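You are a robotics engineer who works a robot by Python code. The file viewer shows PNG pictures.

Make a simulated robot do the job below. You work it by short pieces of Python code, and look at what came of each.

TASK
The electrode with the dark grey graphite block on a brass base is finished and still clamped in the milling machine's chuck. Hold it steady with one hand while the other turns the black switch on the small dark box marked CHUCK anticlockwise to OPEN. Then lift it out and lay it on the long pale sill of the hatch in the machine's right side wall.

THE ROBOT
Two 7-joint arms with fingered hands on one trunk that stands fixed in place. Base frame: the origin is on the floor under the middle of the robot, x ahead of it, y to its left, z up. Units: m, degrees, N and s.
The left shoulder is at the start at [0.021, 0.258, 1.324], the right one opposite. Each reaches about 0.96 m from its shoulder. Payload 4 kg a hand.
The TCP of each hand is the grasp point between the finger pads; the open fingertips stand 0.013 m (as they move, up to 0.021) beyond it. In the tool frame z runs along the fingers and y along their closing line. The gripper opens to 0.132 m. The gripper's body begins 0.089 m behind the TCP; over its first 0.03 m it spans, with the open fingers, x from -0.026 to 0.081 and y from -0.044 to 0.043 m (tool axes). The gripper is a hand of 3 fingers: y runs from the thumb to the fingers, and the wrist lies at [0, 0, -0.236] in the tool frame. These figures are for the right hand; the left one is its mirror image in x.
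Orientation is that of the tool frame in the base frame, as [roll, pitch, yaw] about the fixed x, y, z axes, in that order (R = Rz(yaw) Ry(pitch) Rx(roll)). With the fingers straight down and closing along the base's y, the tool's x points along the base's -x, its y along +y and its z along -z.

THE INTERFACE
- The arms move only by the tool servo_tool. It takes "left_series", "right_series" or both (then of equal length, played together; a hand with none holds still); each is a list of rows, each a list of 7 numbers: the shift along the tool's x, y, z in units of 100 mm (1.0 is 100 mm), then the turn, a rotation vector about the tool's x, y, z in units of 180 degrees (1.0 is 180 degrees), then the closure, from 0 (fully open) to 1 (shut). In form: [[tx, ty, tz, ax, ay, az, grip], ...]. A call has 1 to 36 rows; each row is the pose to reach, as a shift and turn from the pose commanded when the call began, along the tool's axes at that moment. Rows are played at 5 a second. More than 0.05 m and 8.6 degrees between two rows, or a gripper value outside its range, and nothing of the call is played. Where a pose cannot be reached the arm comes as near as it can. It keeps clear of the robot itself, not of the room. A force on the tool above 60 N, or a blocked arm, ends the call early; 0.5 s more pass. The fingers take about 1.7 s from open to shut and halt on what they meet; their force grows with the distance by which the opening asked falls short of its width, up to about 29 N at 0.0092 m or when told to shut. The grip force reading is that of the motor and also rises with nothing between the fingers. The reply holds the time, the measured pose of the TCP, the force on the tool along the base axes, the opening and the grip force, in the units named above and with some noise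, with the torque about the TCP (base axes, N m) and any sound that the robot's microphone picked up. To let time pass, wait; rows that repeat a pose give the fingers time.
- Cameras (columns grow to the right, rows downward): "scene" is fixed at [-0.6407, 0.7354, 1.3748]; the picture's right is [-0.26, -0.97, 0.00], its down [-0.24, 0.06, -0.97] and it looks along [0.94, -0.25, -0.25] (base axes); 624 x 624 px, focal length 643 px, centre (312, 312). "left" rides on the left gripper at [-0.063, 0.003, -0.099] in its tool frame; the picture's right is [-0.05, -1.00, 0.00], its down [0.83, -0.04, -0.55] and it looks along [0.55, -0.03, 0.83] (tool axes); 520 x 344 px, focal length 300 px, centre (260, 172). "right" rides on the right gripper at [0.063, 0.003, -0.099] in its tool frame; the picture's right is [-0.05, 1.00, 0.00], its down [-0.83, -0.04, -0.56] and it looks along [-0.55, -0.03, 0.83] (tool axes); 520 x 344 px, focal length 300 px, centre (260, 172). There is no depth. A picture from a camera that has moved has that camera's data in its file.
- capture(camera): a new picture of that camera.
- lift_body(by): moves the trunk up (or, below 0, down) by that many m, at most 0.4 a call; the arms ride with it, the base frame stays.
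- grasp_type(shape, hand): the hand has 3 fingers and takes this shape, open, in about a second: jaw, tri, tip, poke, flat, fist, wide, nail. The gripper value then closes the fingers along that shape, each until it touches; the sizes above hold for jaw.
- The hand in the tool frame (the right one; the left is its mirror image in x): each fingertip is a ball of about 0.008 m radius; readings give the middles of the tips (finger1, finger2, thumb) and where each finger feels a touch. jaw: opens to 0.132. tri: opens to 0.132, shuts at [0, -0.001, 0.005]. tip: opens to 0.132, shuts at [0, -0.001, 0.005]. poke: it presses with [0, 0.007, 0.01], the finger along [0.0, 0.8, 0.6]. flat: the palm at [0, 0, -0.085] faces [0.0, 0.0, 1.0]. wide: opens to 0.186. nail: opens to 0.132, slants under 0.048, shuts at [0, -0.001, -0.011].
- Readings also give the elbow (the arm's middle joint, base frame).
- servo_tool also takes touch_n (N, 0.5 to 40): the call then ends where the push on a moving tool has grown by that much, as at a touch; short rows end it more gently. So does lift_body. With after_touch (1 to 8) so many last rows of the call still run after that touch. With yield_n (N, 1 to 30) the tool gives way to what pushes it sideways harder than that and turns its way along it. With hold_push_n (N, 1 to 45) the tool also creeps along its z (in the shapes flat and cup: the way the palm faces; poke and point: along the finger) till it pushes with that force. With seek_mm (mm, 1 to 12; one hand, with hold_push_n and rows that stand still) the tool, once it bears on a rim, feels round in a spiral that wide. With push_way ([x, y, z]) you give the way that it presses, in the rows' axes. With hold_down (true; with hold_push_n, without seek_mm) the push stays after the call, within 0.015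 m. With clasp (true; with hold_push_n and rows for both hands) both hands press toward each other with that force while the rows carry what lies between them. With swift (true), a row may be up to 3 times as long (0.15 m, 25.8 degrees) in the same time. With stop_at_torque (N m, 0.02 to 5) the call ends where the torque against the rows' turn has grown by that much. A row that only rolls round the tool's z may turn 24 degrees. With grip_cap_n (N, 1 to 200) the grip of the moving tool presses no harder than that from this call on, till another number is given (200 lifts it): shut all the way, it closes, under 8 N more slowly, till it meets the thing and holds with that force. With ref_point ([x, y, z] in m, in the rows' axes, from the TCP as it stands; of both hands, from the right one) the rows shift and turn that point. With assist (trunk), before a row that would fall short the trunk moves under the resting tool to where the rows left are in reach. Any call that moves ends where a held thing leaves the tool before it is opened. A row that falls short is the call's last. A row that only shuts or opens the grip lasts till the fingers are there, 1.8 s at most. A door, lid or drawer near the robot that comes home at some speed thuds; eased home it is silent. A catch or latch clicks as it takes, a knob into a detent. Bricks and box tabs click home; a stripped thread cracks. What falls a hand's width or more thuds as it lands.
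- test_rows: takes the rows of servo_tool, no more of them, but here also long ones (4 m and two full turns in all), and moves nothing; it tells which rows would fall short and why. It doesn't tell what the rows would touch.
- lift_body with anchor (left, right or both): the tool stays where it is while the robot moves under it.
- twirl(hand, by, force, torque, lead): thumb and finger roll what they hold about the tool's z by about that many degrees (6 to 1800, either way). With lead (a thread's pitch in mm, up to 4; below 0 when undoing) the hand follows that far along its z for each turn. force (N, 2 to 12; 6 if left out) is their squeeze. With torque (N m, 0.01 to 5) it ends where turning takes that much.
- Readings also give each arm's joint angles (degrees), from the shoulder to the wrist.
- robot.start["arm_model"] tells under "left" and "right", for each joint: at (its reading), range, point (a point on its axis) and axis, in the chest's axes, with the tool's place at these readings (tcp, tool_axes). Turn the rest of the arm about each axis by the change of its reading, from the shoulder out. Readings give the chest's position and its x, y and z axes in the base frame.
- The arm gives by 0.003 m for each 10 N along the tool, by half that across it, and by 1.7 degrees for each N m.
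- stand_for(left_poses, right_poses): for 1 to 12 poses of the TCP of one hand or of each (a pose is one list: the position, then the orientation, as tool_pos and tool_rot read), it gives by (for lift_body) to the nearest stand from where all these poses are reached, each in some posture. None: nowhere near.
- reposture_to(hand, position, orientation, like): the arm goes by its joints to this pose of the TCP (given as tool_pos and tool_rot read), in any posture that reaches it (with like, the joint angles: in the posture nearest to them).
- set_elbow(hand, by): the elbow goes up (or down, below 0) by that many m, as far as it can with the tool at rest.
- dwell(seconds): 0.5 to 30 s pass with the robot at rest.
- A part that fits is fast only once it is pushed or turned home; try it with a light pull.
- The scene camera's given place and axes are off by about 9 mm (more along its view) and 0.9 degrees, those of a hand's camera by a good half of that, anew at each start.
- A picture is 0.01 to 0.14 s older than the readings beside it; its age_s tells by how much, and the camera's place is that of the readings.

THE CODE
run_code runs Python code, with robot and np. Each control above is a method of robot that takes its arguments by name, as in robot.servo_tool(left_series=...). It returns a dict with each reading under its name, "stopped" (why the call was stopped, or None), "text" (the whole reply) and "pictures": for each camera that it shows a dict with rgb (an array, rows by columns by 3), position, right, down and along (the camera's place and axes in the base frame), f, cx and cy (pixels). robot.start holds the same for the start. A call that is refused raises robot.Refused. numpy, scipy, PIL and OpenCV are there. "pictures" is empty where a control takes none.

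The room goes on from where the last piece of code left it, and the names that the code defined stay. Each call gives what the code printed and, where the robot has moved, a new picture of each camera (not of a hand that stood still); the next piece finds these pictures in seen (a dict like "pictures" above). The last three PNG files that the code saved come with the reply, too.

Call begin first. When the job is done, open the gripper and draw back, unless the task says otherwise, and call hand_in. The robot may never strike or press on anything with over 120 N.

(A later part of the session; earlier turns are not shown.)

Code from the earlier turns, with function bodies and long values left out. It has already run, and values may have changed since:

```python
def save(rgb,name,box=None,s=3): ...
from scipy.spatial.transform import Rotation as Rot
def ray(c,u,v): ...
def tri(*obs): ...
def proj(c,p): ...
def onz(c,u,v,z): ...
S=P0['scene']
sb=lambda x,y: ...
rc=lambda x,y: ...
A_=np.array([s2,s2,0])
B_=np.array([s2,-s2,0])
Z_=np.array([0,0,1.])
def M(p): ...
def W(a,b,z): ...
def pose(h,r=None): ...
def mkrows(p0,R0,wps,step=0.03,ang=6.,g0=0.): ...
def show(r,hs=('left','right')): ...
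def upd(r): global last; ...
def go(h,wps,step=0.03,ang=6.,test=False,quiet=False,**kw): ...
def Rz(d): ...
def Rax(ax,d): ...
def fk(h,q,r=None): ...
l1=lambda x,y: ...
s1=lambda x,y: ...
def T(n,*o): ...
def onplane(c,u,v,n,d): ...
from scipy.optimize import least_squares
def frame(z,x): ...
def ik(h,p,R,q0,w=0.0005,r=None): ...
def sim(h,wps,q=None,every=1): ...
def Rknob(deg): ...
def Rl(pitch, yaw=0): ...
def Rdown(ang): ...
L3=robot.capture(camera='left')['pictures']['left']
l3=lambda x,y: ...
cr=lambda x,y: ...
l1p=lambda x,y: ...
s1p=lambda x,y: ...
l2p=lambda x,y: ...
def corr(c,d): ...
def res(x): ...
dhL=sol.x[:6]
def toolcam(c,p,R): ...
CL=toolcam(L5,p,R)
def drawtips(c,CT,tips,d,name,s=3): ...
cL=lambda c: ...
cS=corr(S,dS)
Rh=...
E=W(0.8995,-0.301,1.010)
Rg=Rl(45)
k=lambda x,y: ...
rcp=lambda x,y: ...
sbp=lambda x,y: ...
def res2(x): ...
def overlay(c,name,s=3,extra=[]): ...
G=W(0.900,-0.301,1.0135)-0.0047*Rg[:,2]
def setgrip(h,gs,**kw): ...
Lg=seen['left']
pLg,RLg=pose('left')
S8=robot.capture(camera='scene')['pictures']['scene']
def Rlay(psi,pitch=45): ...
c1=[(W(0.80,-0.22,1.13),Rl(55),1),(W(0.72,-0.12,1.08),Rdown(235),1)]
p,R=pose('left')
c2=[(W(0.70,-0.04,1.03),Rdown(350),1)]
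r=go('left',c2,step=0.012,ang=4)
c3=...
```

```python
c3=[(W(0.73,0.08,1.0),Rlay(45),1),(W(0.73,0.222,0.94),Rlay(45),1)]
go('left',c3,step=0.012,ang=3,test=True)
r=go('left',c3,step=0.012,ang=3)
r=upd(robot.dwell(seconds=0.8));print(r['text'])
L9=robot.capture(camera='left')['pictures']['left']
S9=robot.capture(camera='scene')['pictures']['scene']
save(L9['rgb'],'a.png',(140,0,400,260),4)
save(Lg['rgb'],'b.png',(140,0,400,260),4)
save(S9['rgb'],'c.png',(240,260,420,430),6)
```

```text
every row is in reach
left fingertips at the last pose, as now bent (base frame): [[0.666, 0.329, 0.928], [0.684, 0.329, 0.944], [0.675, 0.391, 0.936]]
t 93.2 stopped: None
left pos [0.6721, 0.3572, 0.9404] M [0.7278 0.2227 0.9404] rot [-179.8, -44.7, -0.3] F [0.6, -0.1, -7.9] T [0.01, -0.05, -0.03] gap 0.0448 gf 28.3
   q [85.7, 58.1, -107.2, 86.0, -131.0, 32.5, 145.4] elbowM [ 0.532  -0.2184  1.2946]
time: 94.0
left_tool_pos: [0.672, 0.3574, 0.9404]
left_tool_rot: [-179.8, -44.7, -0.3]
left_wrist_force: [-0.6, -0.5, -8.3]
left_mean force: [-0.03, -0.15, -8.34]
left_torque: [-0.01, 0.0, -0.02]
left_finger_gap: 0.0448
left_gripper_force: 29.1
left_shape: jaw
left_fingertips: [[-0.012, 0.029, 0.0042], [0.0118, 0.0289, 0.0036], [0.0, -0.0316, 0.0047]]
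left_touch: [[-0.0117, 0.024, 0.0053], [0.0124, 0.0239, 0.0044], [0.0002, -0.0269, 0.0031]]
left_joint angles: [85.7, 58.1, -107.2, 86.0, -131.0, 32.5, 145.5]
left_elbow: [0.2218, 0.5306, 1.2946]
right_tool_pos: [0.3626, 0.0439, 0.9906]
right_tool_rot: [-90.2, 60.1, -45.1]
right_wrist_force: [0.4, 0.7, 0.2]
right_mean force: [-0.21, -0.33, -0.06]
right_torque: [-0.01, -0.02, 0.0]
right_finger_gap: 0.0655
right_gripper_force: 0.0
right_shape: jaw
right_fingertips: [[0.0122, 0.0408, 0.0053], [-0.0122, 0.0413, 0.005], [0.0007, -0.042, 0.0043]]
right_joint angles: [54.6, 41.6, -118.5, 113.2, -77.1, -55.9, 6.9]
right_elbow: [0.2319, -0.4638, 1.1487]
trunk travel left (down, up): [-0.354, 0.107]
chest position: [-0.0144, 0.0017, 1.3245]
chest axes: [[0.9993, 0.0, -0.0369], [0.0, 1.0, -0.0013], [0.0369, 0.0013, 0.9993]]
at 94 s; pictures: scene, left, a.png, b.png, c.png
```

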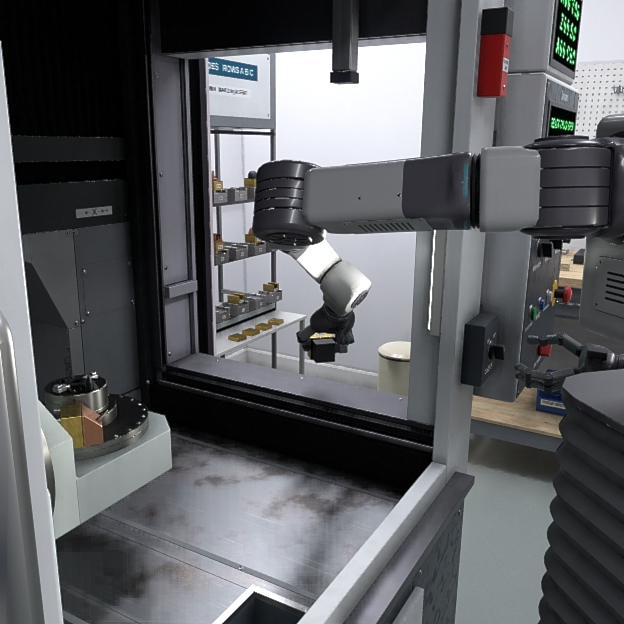

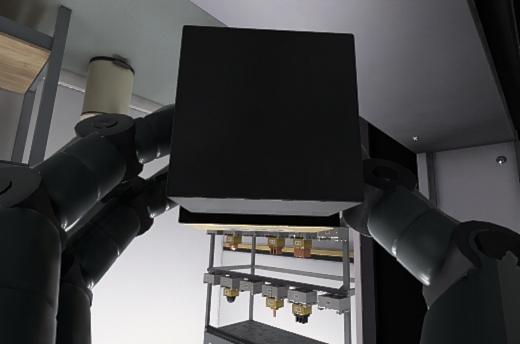

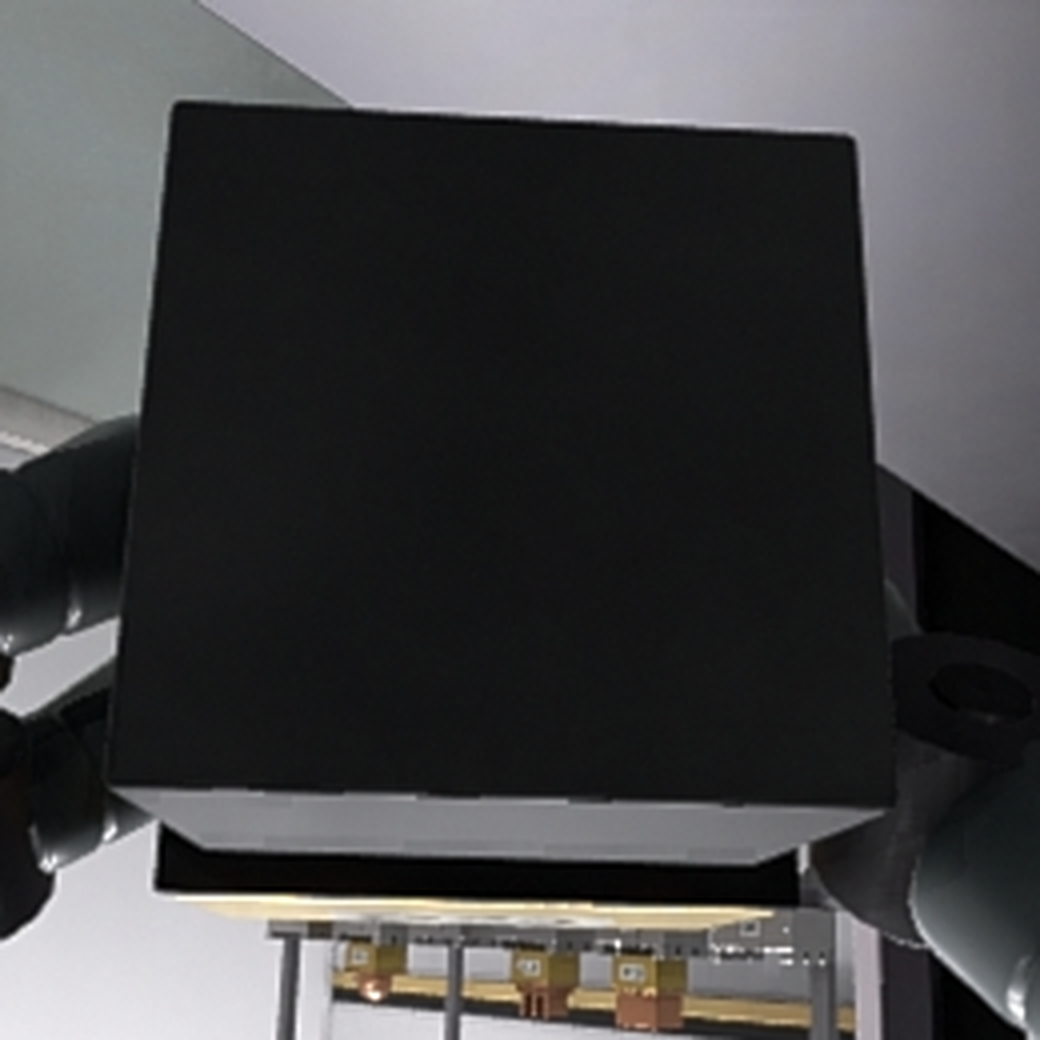

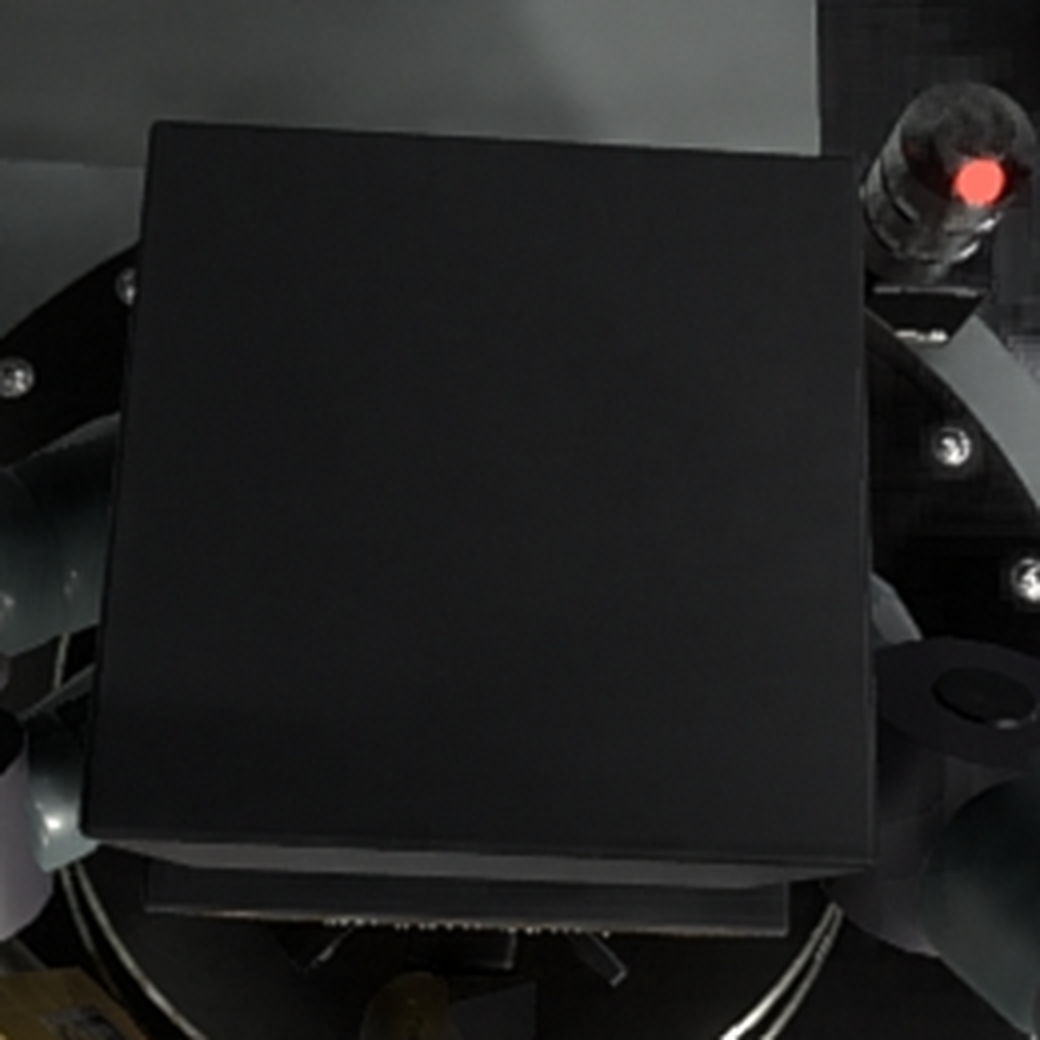

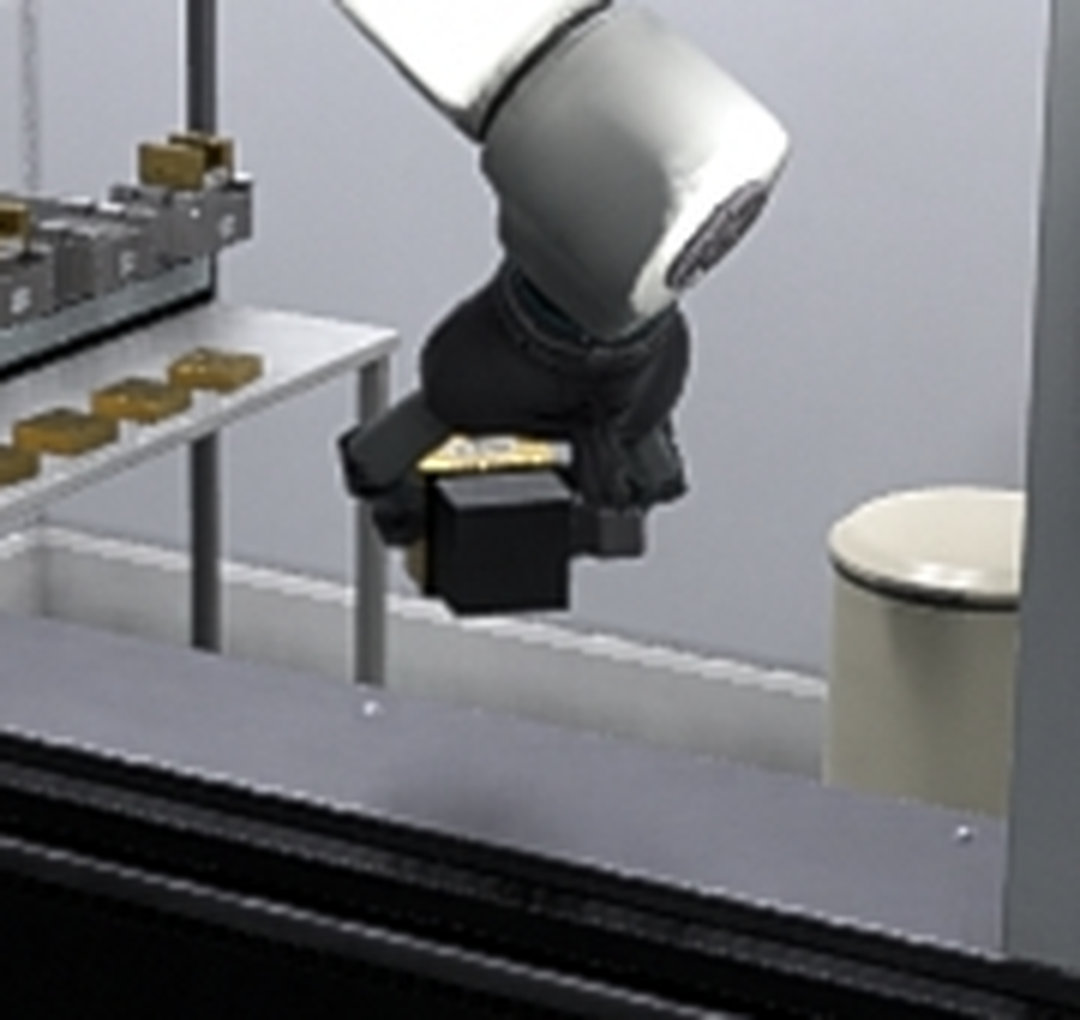

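```python
g=0.0213;hp=0.025
mod=np.array([[g,-g,.0475],[g,g,.0475],[-g,-g,.0475],[-g,g,.0475],[-g,-g,.018],[-g,g,.018],[-hp,-hp,.018],[-hp,hp,.018]])
mod=np.array([W(*m) for m in mod])
ug=np.array([(152,120),(857,157),(82,836),(877,862),(189,866),(753,887),(146,908),(787,932)])/4+[140,0]
u9=np.array([(173,100),(856,136),(106,786),(894,806),(199,847),(756,862),(155,890),(799,903)])/4+[140,0]
CT=corr({**CL,'position':np.array([-0.063,0.003,-0.099])},dhL)
def pnp(uv):
    R0=Rg.T;t0=Rg.T@(E-G)
    f=lambda x:np.ravel([proj(CT,Rot.from_rotvec(x[3:]).as_matrix()@R0@m+t0+x[:3]) for m in mod]-uv)
    s=least_squares(f,np.zeros(6),x_scale=0.001);print('shift',s.x[:3],'rot',np.degrees(s.x[3:]),'res',np.abs(s.fun).max())
    return Rot.from_rotvec(s.x[3:]).as_matrix()@R0,t0+s.x[:3]
Ra,ta=pnp(ug);Rb,tb=pnp(u9)
dR=Rb@Ra.T;print('turn in hand',np.degrees(Rot.from_matrix(dR).as_rotvec()),'shift',tb-ta)
Rin=dR@RLg.T   # electrode (base axes as in chuck) in the tool frame
p,R=pose('left')
down=R@Rin@A_;print('back face normal now',down,'axis',R@Rin@Z_, 'centre',M(p+R@tb))
```

```text
shift [-0.0019 -0.0007 -0.0027] rot [ 0.2295  0.3223 -0.3432] res 2.1868728893259686
shift [-0.0019 -0.0009 -0.0014] rot [-0.8748  2.5962 -0.1519] res 1.4728966391514575
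turn in hand [-1.0969  2.2768  0.1989] shift [-0.     -0.0002  0.0013]
back face normal now [ 0.0344 -0.0073 -0.9994] axis [-0.9992  0.0186 -0.0345] centre [0.7317 0.225  0.9372]
at 94 s; pictures: none, as the robot has not moved
```

```python
ax=np.cross(down,-Z_);Rf=Rax(ax,np.degrees(np.arcsin(np.linalg.norm(ax))))@R
pf=W(0.73,0.225,0.892)-Rf@tb
r=go('left',[(pf,Rf,1)],step=0.008,ang=1,touch_n=6)
r=upd(robot.dwell(seconds=0.6));print(r['left_mean force'])
p,R=pose('left')
r=go('left',[(p-0.04*Z_,Rf,1)],step=0.0012,touch_n=4)
r=upd(robot.dwell(seconds=0.8));print(r['text'])
p,R=pose('left');print('centre',M(p+R@tb))
save(robot.capture(camera='scene')['pictures']['scene']['rgb'],'c.png',(240,280,420,430),6)
```

```text
t 96.2 stopped: None
left pos [0.6702, 0.3563, 0.8946] M [0.7258 0.222  0.8946] rot [-179.3, -43.0, -0.5] F [0.5, -0.6, -7.8] T [0.01, -0.02, 0.03] gap 0.0448 gf 29.3
   q [79.9, 54.2, -106.3, 80.3, -133.3, 30.0, 146.9] elbowM [ 0.5358 -0.1972  1.2751]
[-0.07, -0.27, -8.4]
t 102.9 stopped: stopped in row 28 (left hand): the force on the tool changed by as much as was asked; the commanded pose now lies on the row's line, as far along as the tool got
left pos [0.6692, 0.3571, 0.8657] M [0.7257 0.2207 0.8657] rot [-179.4, -42.5, -0.4] F [-1.6, 0.1, -6.9] T [-0.02, 0.0, 0.02] gap 0.0448 gf 29.2
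   q [78.5, 51.9, -107.8, 77.1, -134.2, 27.9, 148.7] elbowM [ 0.5315 -0.1837  1.2641]
time: 103.7
left_tool_pos: [0.6695, 0.3573, 0.8657]
left_tool_rot: [-179.4, -42.5, -0.4]
left_wrist_force: [0.0, -0.1, -6.4]
left_mean force: [-0.45, -0.26, -6.72]
left_torque: [-0.05, 0.0, -0.01]
left_finger_gap: 0.0448
left_gripper_force: 28.9
left_shape: jaw
left_fingertips: [[-0.0128, 0.03, 0.0048], [0.0124, 0.029, 0.0052], [0.0, -0.0316, 0.0047]]
left_touch: [[-0.0122, 0.0243, 0.0048], [0.0122, 0.0234, 0.0052], [0.0002, -0.0265, 0.0039]]
left_joint angles: [78.5, 51.9, -107.8, 77.1, -134.2, 27.9, 148.7]
left_elbow: [0.2459, 0.5057, 1.2641]
right_tool_pos: [0.3625, 0.0439, 0.9907]
right_tool_rot: [-90.2, 60.1, -45.1]
right_wrist_force: [0.5, 0.0, 0.5]
right_mean force: [-0.08, -0.07, -0.34]
right_torque: [0.0, -0.02, -0.03]
right_finger_gap: 0.0655
right_gripper_force: 0.2
right_shape: jaw
right_fingertips: [[0.0122, 0.0408, 0.0053], [-0.0122, 0.0413, 0.005], [0.0007, -0.042, 0.0043]]
right_joint angles: [54.4, 41.3, -118.5, 112.5, -77.4, -56.0, 7.3]
right_elbow: [0.2294, -0.4619, 1.1484]
trunk travel left (down, up): [-0.354, 0.108]
chest position: [-0.0144, 0.0004, 1.3284]
chest axes: [[0.9994, 0.0, -0.0348], [0.0, 1.0, -0.0011], [0.0348, 0.0011, 0.9994]]
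centre [0.7298 0.2232 0.8623]
at 104 s; pictures: scene, left, c.png
```

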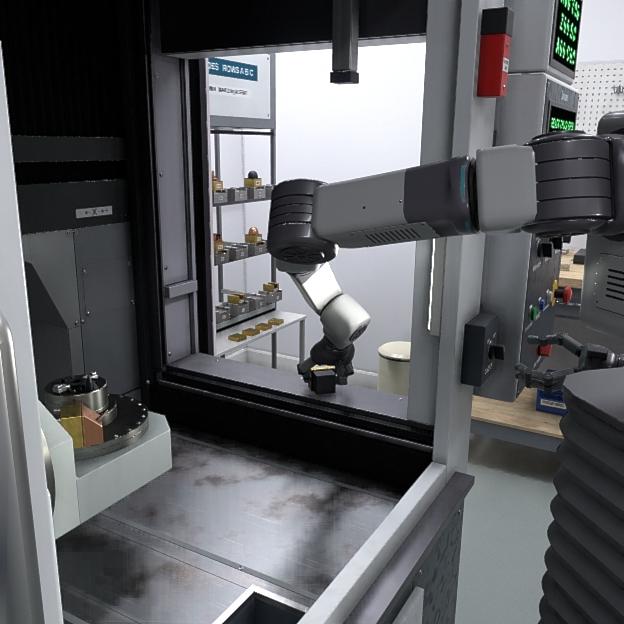

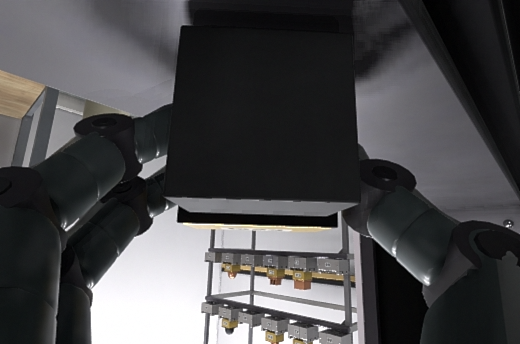

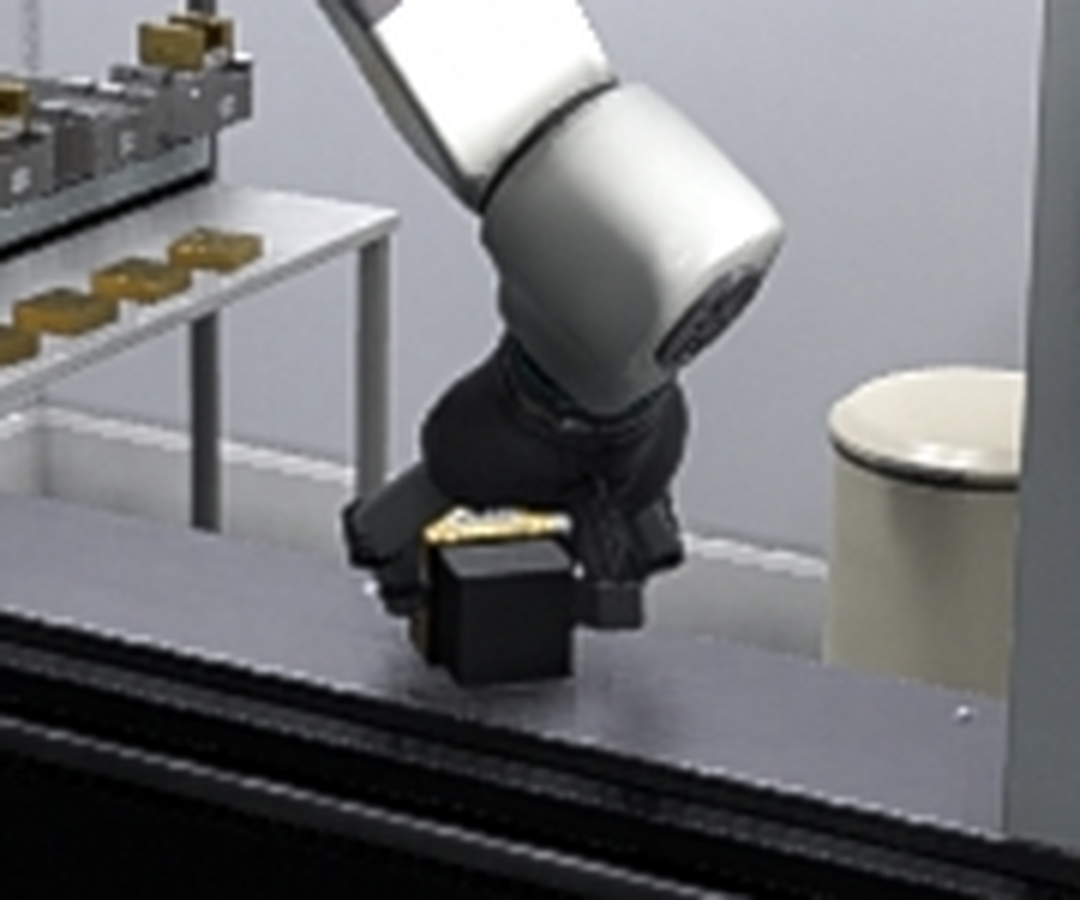

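```python
for i in range(5):
    p,R=pose('left');d=R.T@(-0.0008*Z_)*10
    row=[float(x) for x in d]+[0,0,0,1]
    r=upd(robot.servo_tool(left_series=[row]*5))
    r=upd(robot.dwell(seconds=0.6))
    print(M(r['left_tool_pos']),r['left_mean force'],r['left_torque'],r.get('heard'))
    if r['left_mean force'][2]>-1.0: break
```

```text
[0.7263 0.2215 0.8647] [0.4, 1.0, -4.7] [-0.03, 0.03, -0.01] None
[0.7261 0.2215 0.8647] [0.98, 0.85, -3.86] [-0.03, 0.0, 0.0] None
[0.7261 0.2215 0.8646] [0.72, 1.84, -0.61] [-0.03, -0.02, -0.02] None
at 109 s; pictures: scene
```

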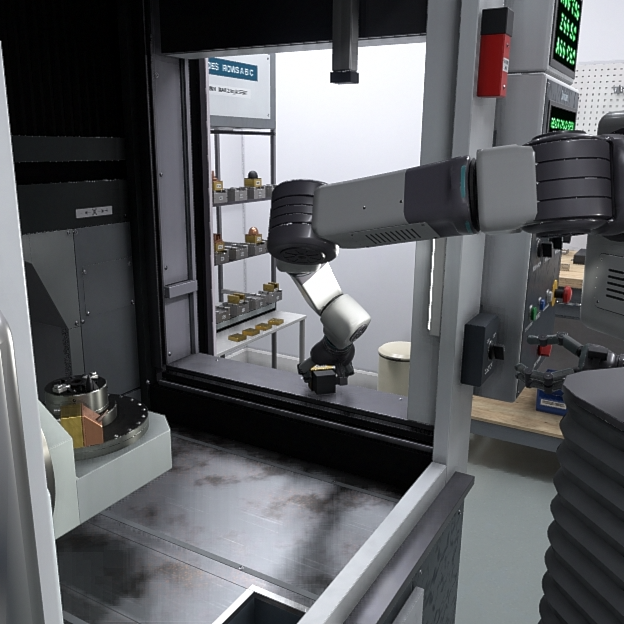

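```python
r=setgrip('left',[0.75,0.7,0.66,0.62,0.58,0.52,0.45,0.38,0.3,0.3,0.3])
r=upd(robot.dwell(seconds=0.8));show(r,('left',));print(r.get('left_touch'),r.get('heard'))
```

```text
t 115.4 stopped: None
left pos [0.6699, 0.3562, 0.865] M [0.7256 0.2218 0.865 ] rot [-179.2, -42.6, -0.6] F [0.4, -0.1, -0.1] T [-0.03, -0.02, -0.01] gap 0.09 gf 0.0
   q [78.1, 52.0, -107.3, 77.3, -134.7, 28.1, 148.9] elbowM [ 0.53   -0.1863  1.2644]
None None
at 115 s; pictures: scene, left
```

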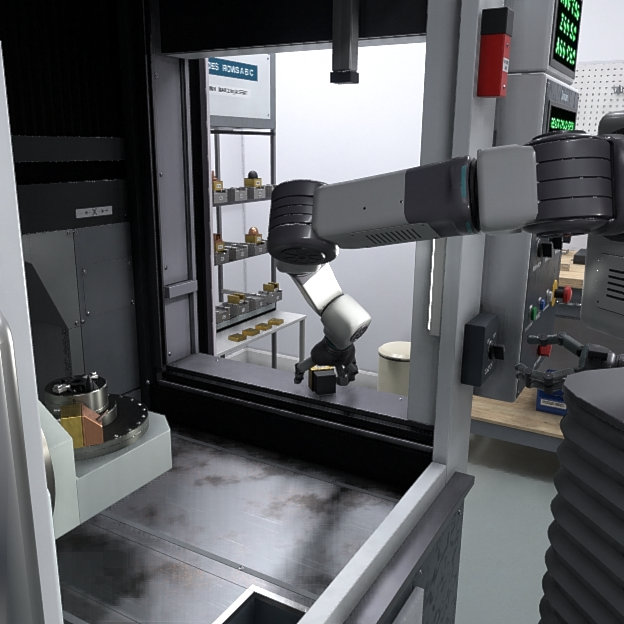

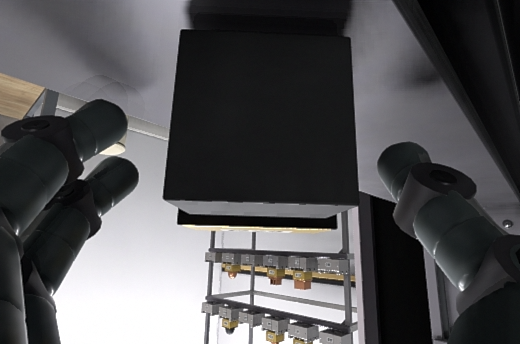

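```python
p,R=pose('left')
r=go('left',[(p+0.10*Z_,R,0.3)],step=0.008,touch_n=5)
w=[(W(0.72,0.10,1.04),Rlay(50,65),0.1),(W(0.72,0.03,1.06),Rdown(325),0.0)]
sim('left',w,every=2)
r=go('left',w,step=0.015,ang=4)
r=upd(robot.dwell(seconds=0.8));print(r.get('heard'))
L10=robot.capture(camera='left')['pictures']['left']
save(L10['rgb'][::-1,::-1],'a.png',None,2.5)
save(robot.capture(camera='scene')['pictures']['scene']['rgb'],'c.png',(240,320,420,430),6)
```

```text
t 119.8 stopped: None
left pos [0.6702, 0.357, 0.9631] M [0.7263 0.2215 0.9631] rot [-179.2, -42.5, -0.6] F [-0.2, 0.2, 0.0] T [-0.01, -0.04, 0.0] gap 0.09 gf 0.1
   q [86.6, 58.8, -105.5, 86.3, -125.3, 35.8, 139.5] elbowM [ 0.5347 -0.221   1.3012]
0 [  89.   65. -105.   89. -112.   40.  124.] 0.0 elb [ 0.52 -0.26  1.31] wr [0.62 0.08 1.18]
2 [  94.   75. -103.   91.  -95.   55.  103.] 0.0 elb [ 0.5  -0.31  1.33] wr [0.66 0.02 1.25]
4 [  96.   73. -102.   84.  -87.   69.   80.] 0.0 elb [ 0.51 -0.3   1.33] wr [0.69 0.02 1.28]
6 [  98.   70. -103.   77.  -86.   83.   62.] 0.0 elb [ 0.52 -0.28  1.34] wr [0.72 0.03 1.3 ]
t 124.3 stopped: None
left pos [0.5306, 0.4879, 1.059] M [0.7202 0.0302 1.059 ] rot [-179.9, -0.1, -35.3] F [0.7, 0.9, -0.8] T [-0.02, -0.01, 0.03] gap 0.1309 gf 0.1
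   q [99.8, 70.1, -105.4, 78.0, -85.7, 82.7, 61.9] elbowM [ 0.5161 -0.2862  1.341 ]
None
at 125 s; pictures: scene, left, a.png, c.png
```

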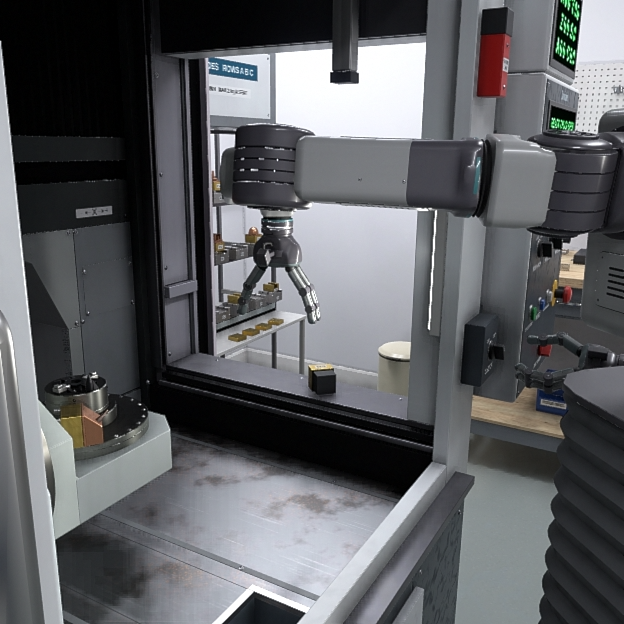

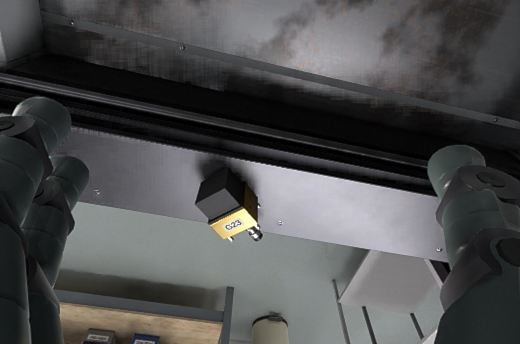

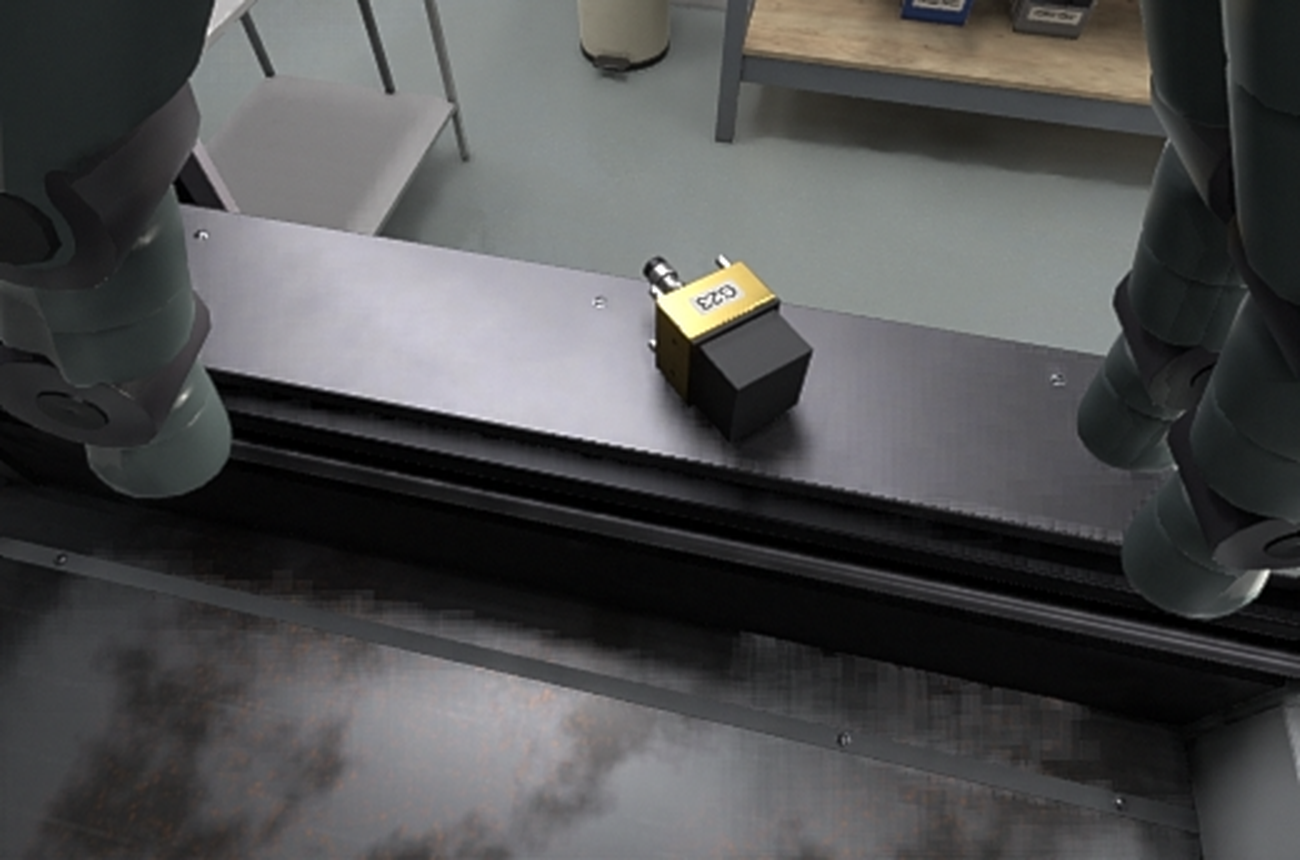

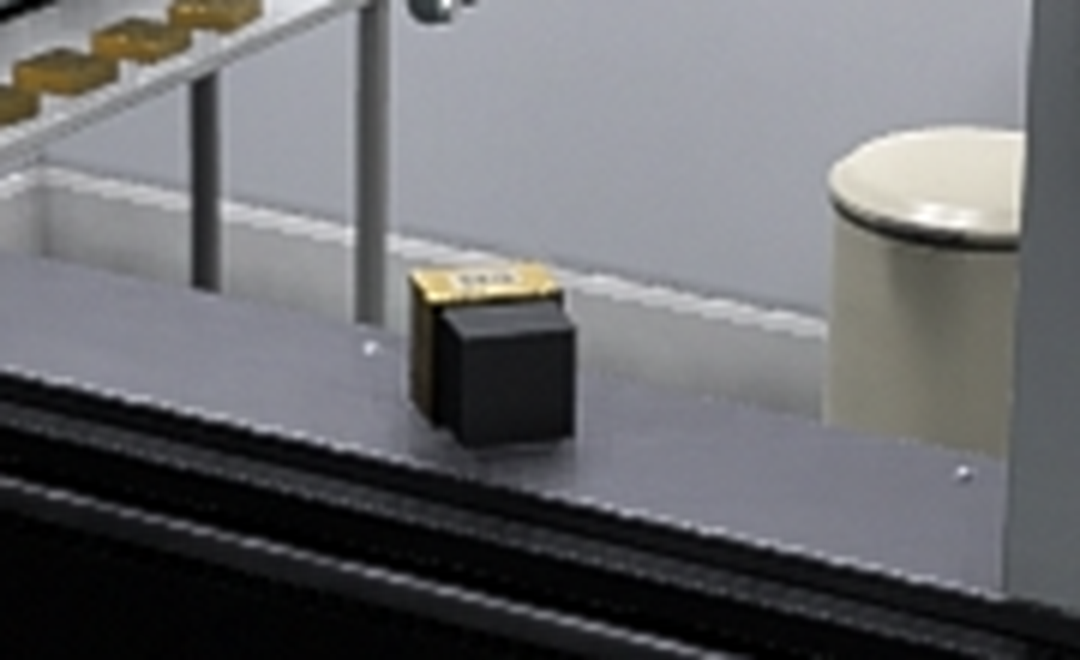

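```python
R7_=robot.capture(camera='right')['pictures']['right']
save(R7_['rgb'][::-1,::-1],'a.png',None,2)
r=go('left',[(W(0.57,-0.11,1.18),Rdown(280),0.0)],step=0.02,ang=5)
w=[(W(0.27,0.226,0.99),Rknob(45),0.5),(W(0.25,0.22,0.96),Rh,0.5),(W(0.21,0.19,0.95),Rdown(180),0.5)]
t=go('right',w,step=0.03,ang=7,test=True)
```

```text
t 127.9 stopped: None
left pos [0.3252, 0.4811, 1.1804] M [ 0.5701 -0.1102  1.1804] rot [-179.9, 0.1, -80.0] F [-0.1, -0.2, 1.3] T [0.03, 0.01, 0.0] gap 0.1309 gf 0.1
   q [112.1, 101.7, -92.9, 114.9, -86.7, 106.9, 23.8] elbowM [ 0.4111 -0.432   1.3087]
every row is in reach
right fingertips at the last pose, as now bent (base frame): [[0.27, 0.055, 0.944], [0.294, 0.055, 0.944], [0.282, -0.028, 0.945]]
at 128 s; pictures: scene, left, a.png
```

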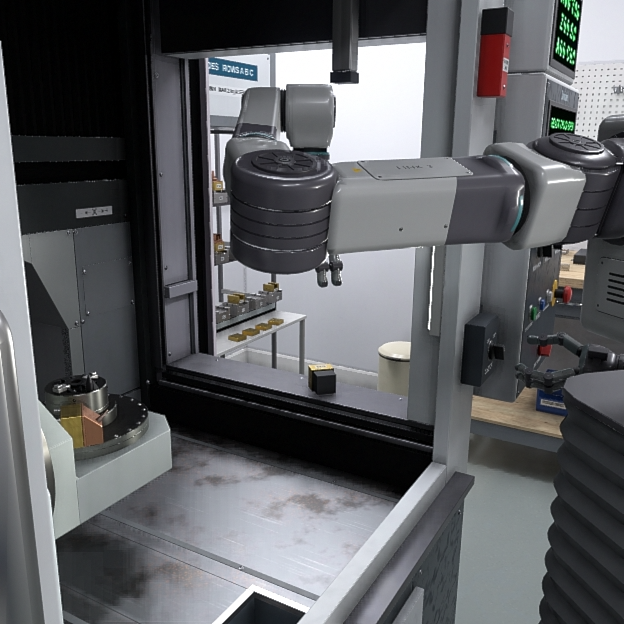

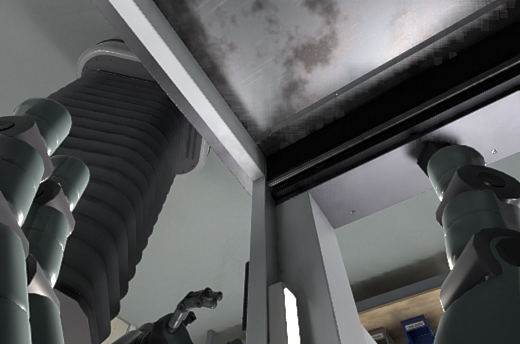

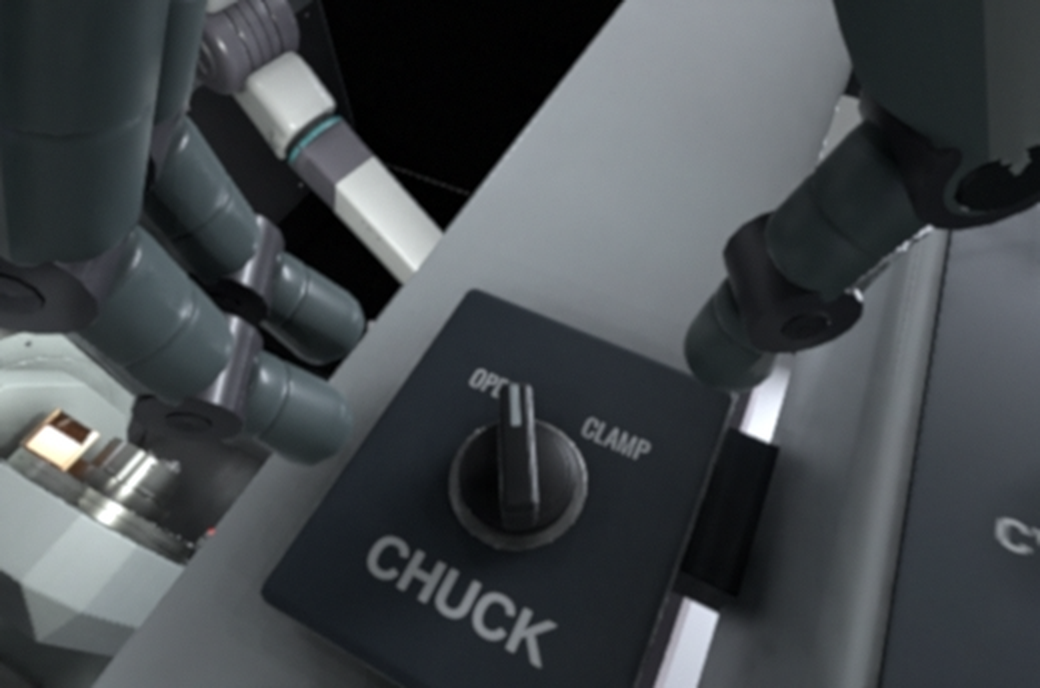

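```python
r=go('right',w,step=0.03,ang=7)
r=setgrip('right',[0.3,0.1,0,0,0])
r=upd(robot.dwell(seconds=2));show(r);print(r.get('heard'))
Sf=robot.capture(camera='scene')['pictures']['scene']
save(np.hstack([S['rgb'][330:470,30:170],Sf['rgb'][330:470,30:170]]),'a.png',None,5)
save(np.hstack([S['rgb'][230:410,450:590],Sf['rgb'][230:410,450:590]]),'b.png',None,5)
```

```text
t 133.0 stopped: None
right pos [0.2838, 0.0151, 0.9486] M [0.2114 0.19   0.9486] rot [-179.9, -0.2, 179.9] F [-0.5, 0.0, 0.2] T [0.01, -0.04, 0.01] gap 0.0659 gf 0.1
   q [77.4, 23.5, -105.4, 132.3, 66.0, -83.7, 21.9] elbowM [-0.0252  0.4957  1.2419]
t 137.8 stopped: None
left pos [0.3249, 0.4814, 1.1806] M [ 0.5701 -0.1107  1.1806] rot [180.0, 0.1, -79.9] F [0.0, -0.6, 0.0] T [0.01, -0.01, -0.01] gap 0.1309 gf 0.2
   q [112.5, 101.8, -94.0, 115.1, -87.0, 106.4, 24.0] elbowM [ 0.4116 -0.4313  1.3133]
right pos [0.284, 0.0148, 0.9487] M [0.2113 0.1904 0.9487] rot [-180.0, -0.2, 179.9] F [0.2, 0.7, -0.4] T [-0.03, 0.02, 0.01] gap 0.1316 gf 0.1
   q [77.4, 23.5, -105.4, 132.3, 65.9, -83.7, 21.9] elbowM [-0.0252  0.4957  1.2419]
None
at 138 s; pictures: scene, right, a.png, b.png
```

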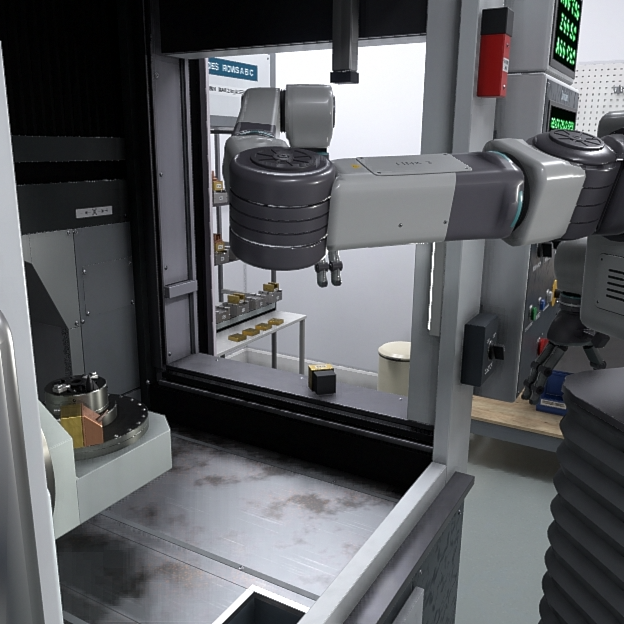

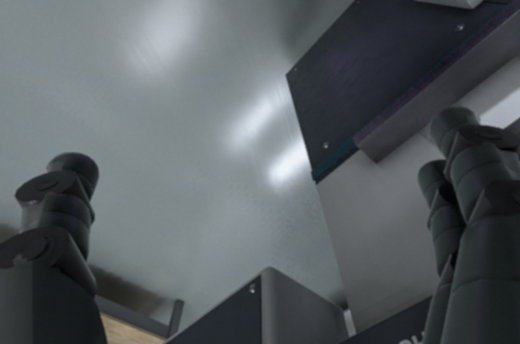

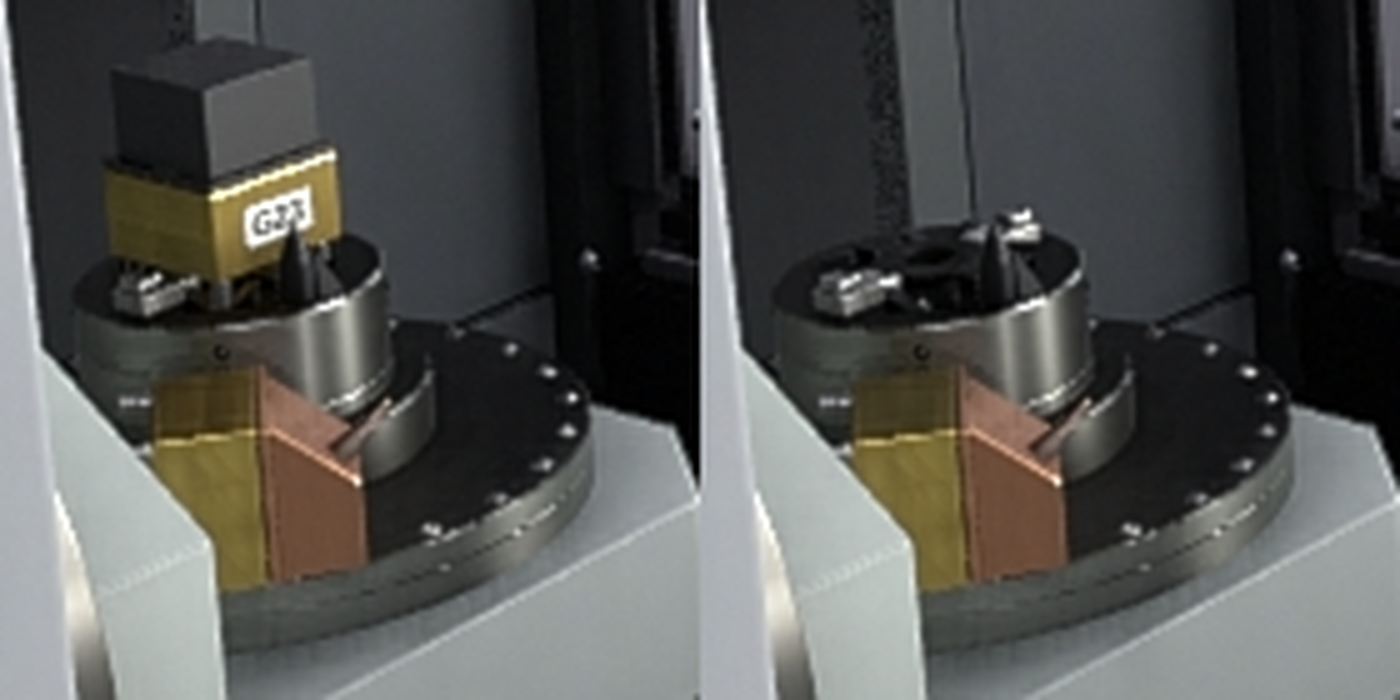

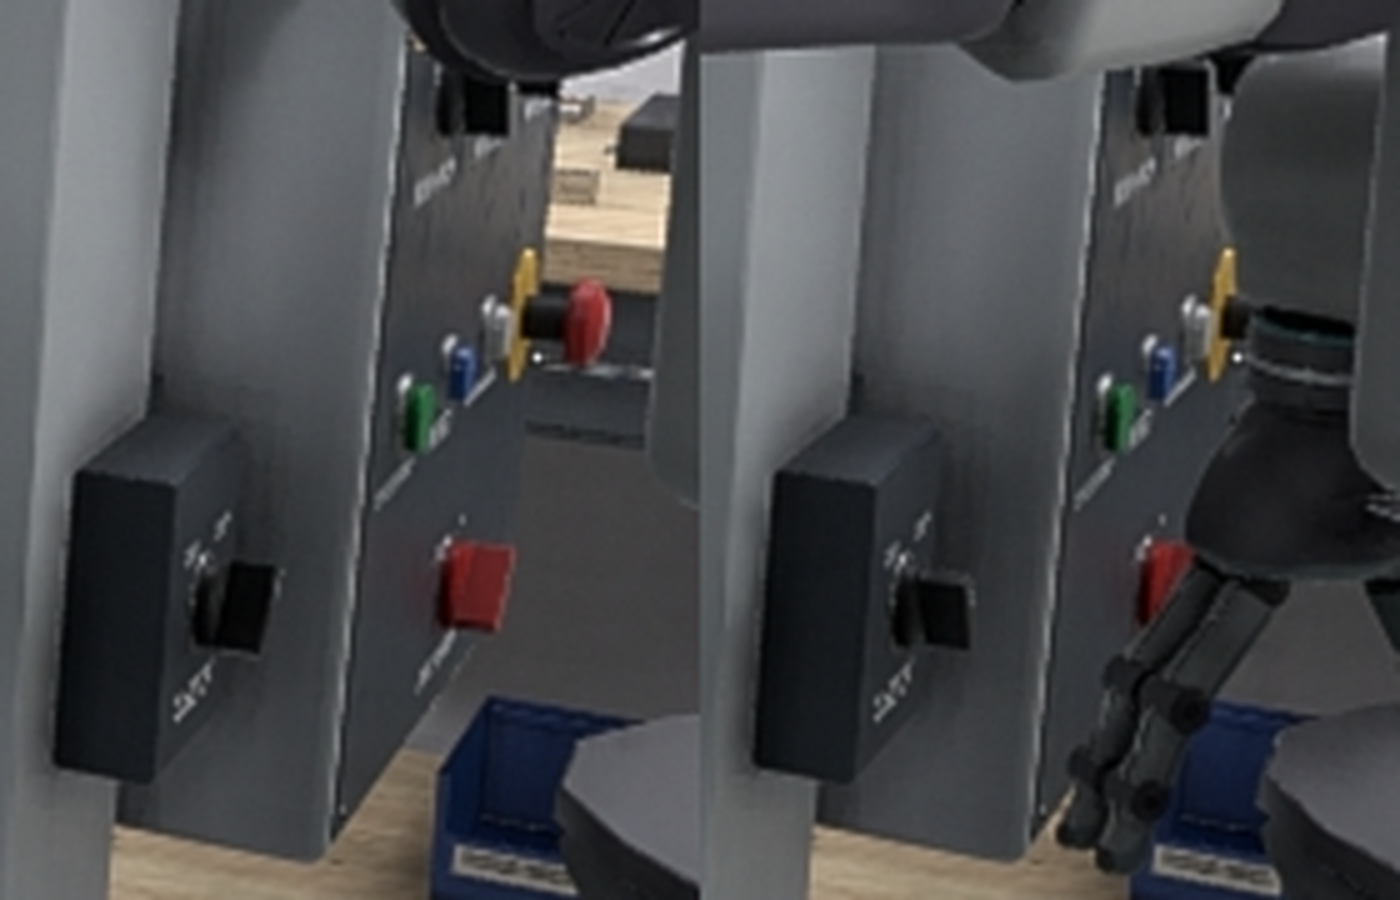

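Request:
hand_in()

```text
Handed in.
```

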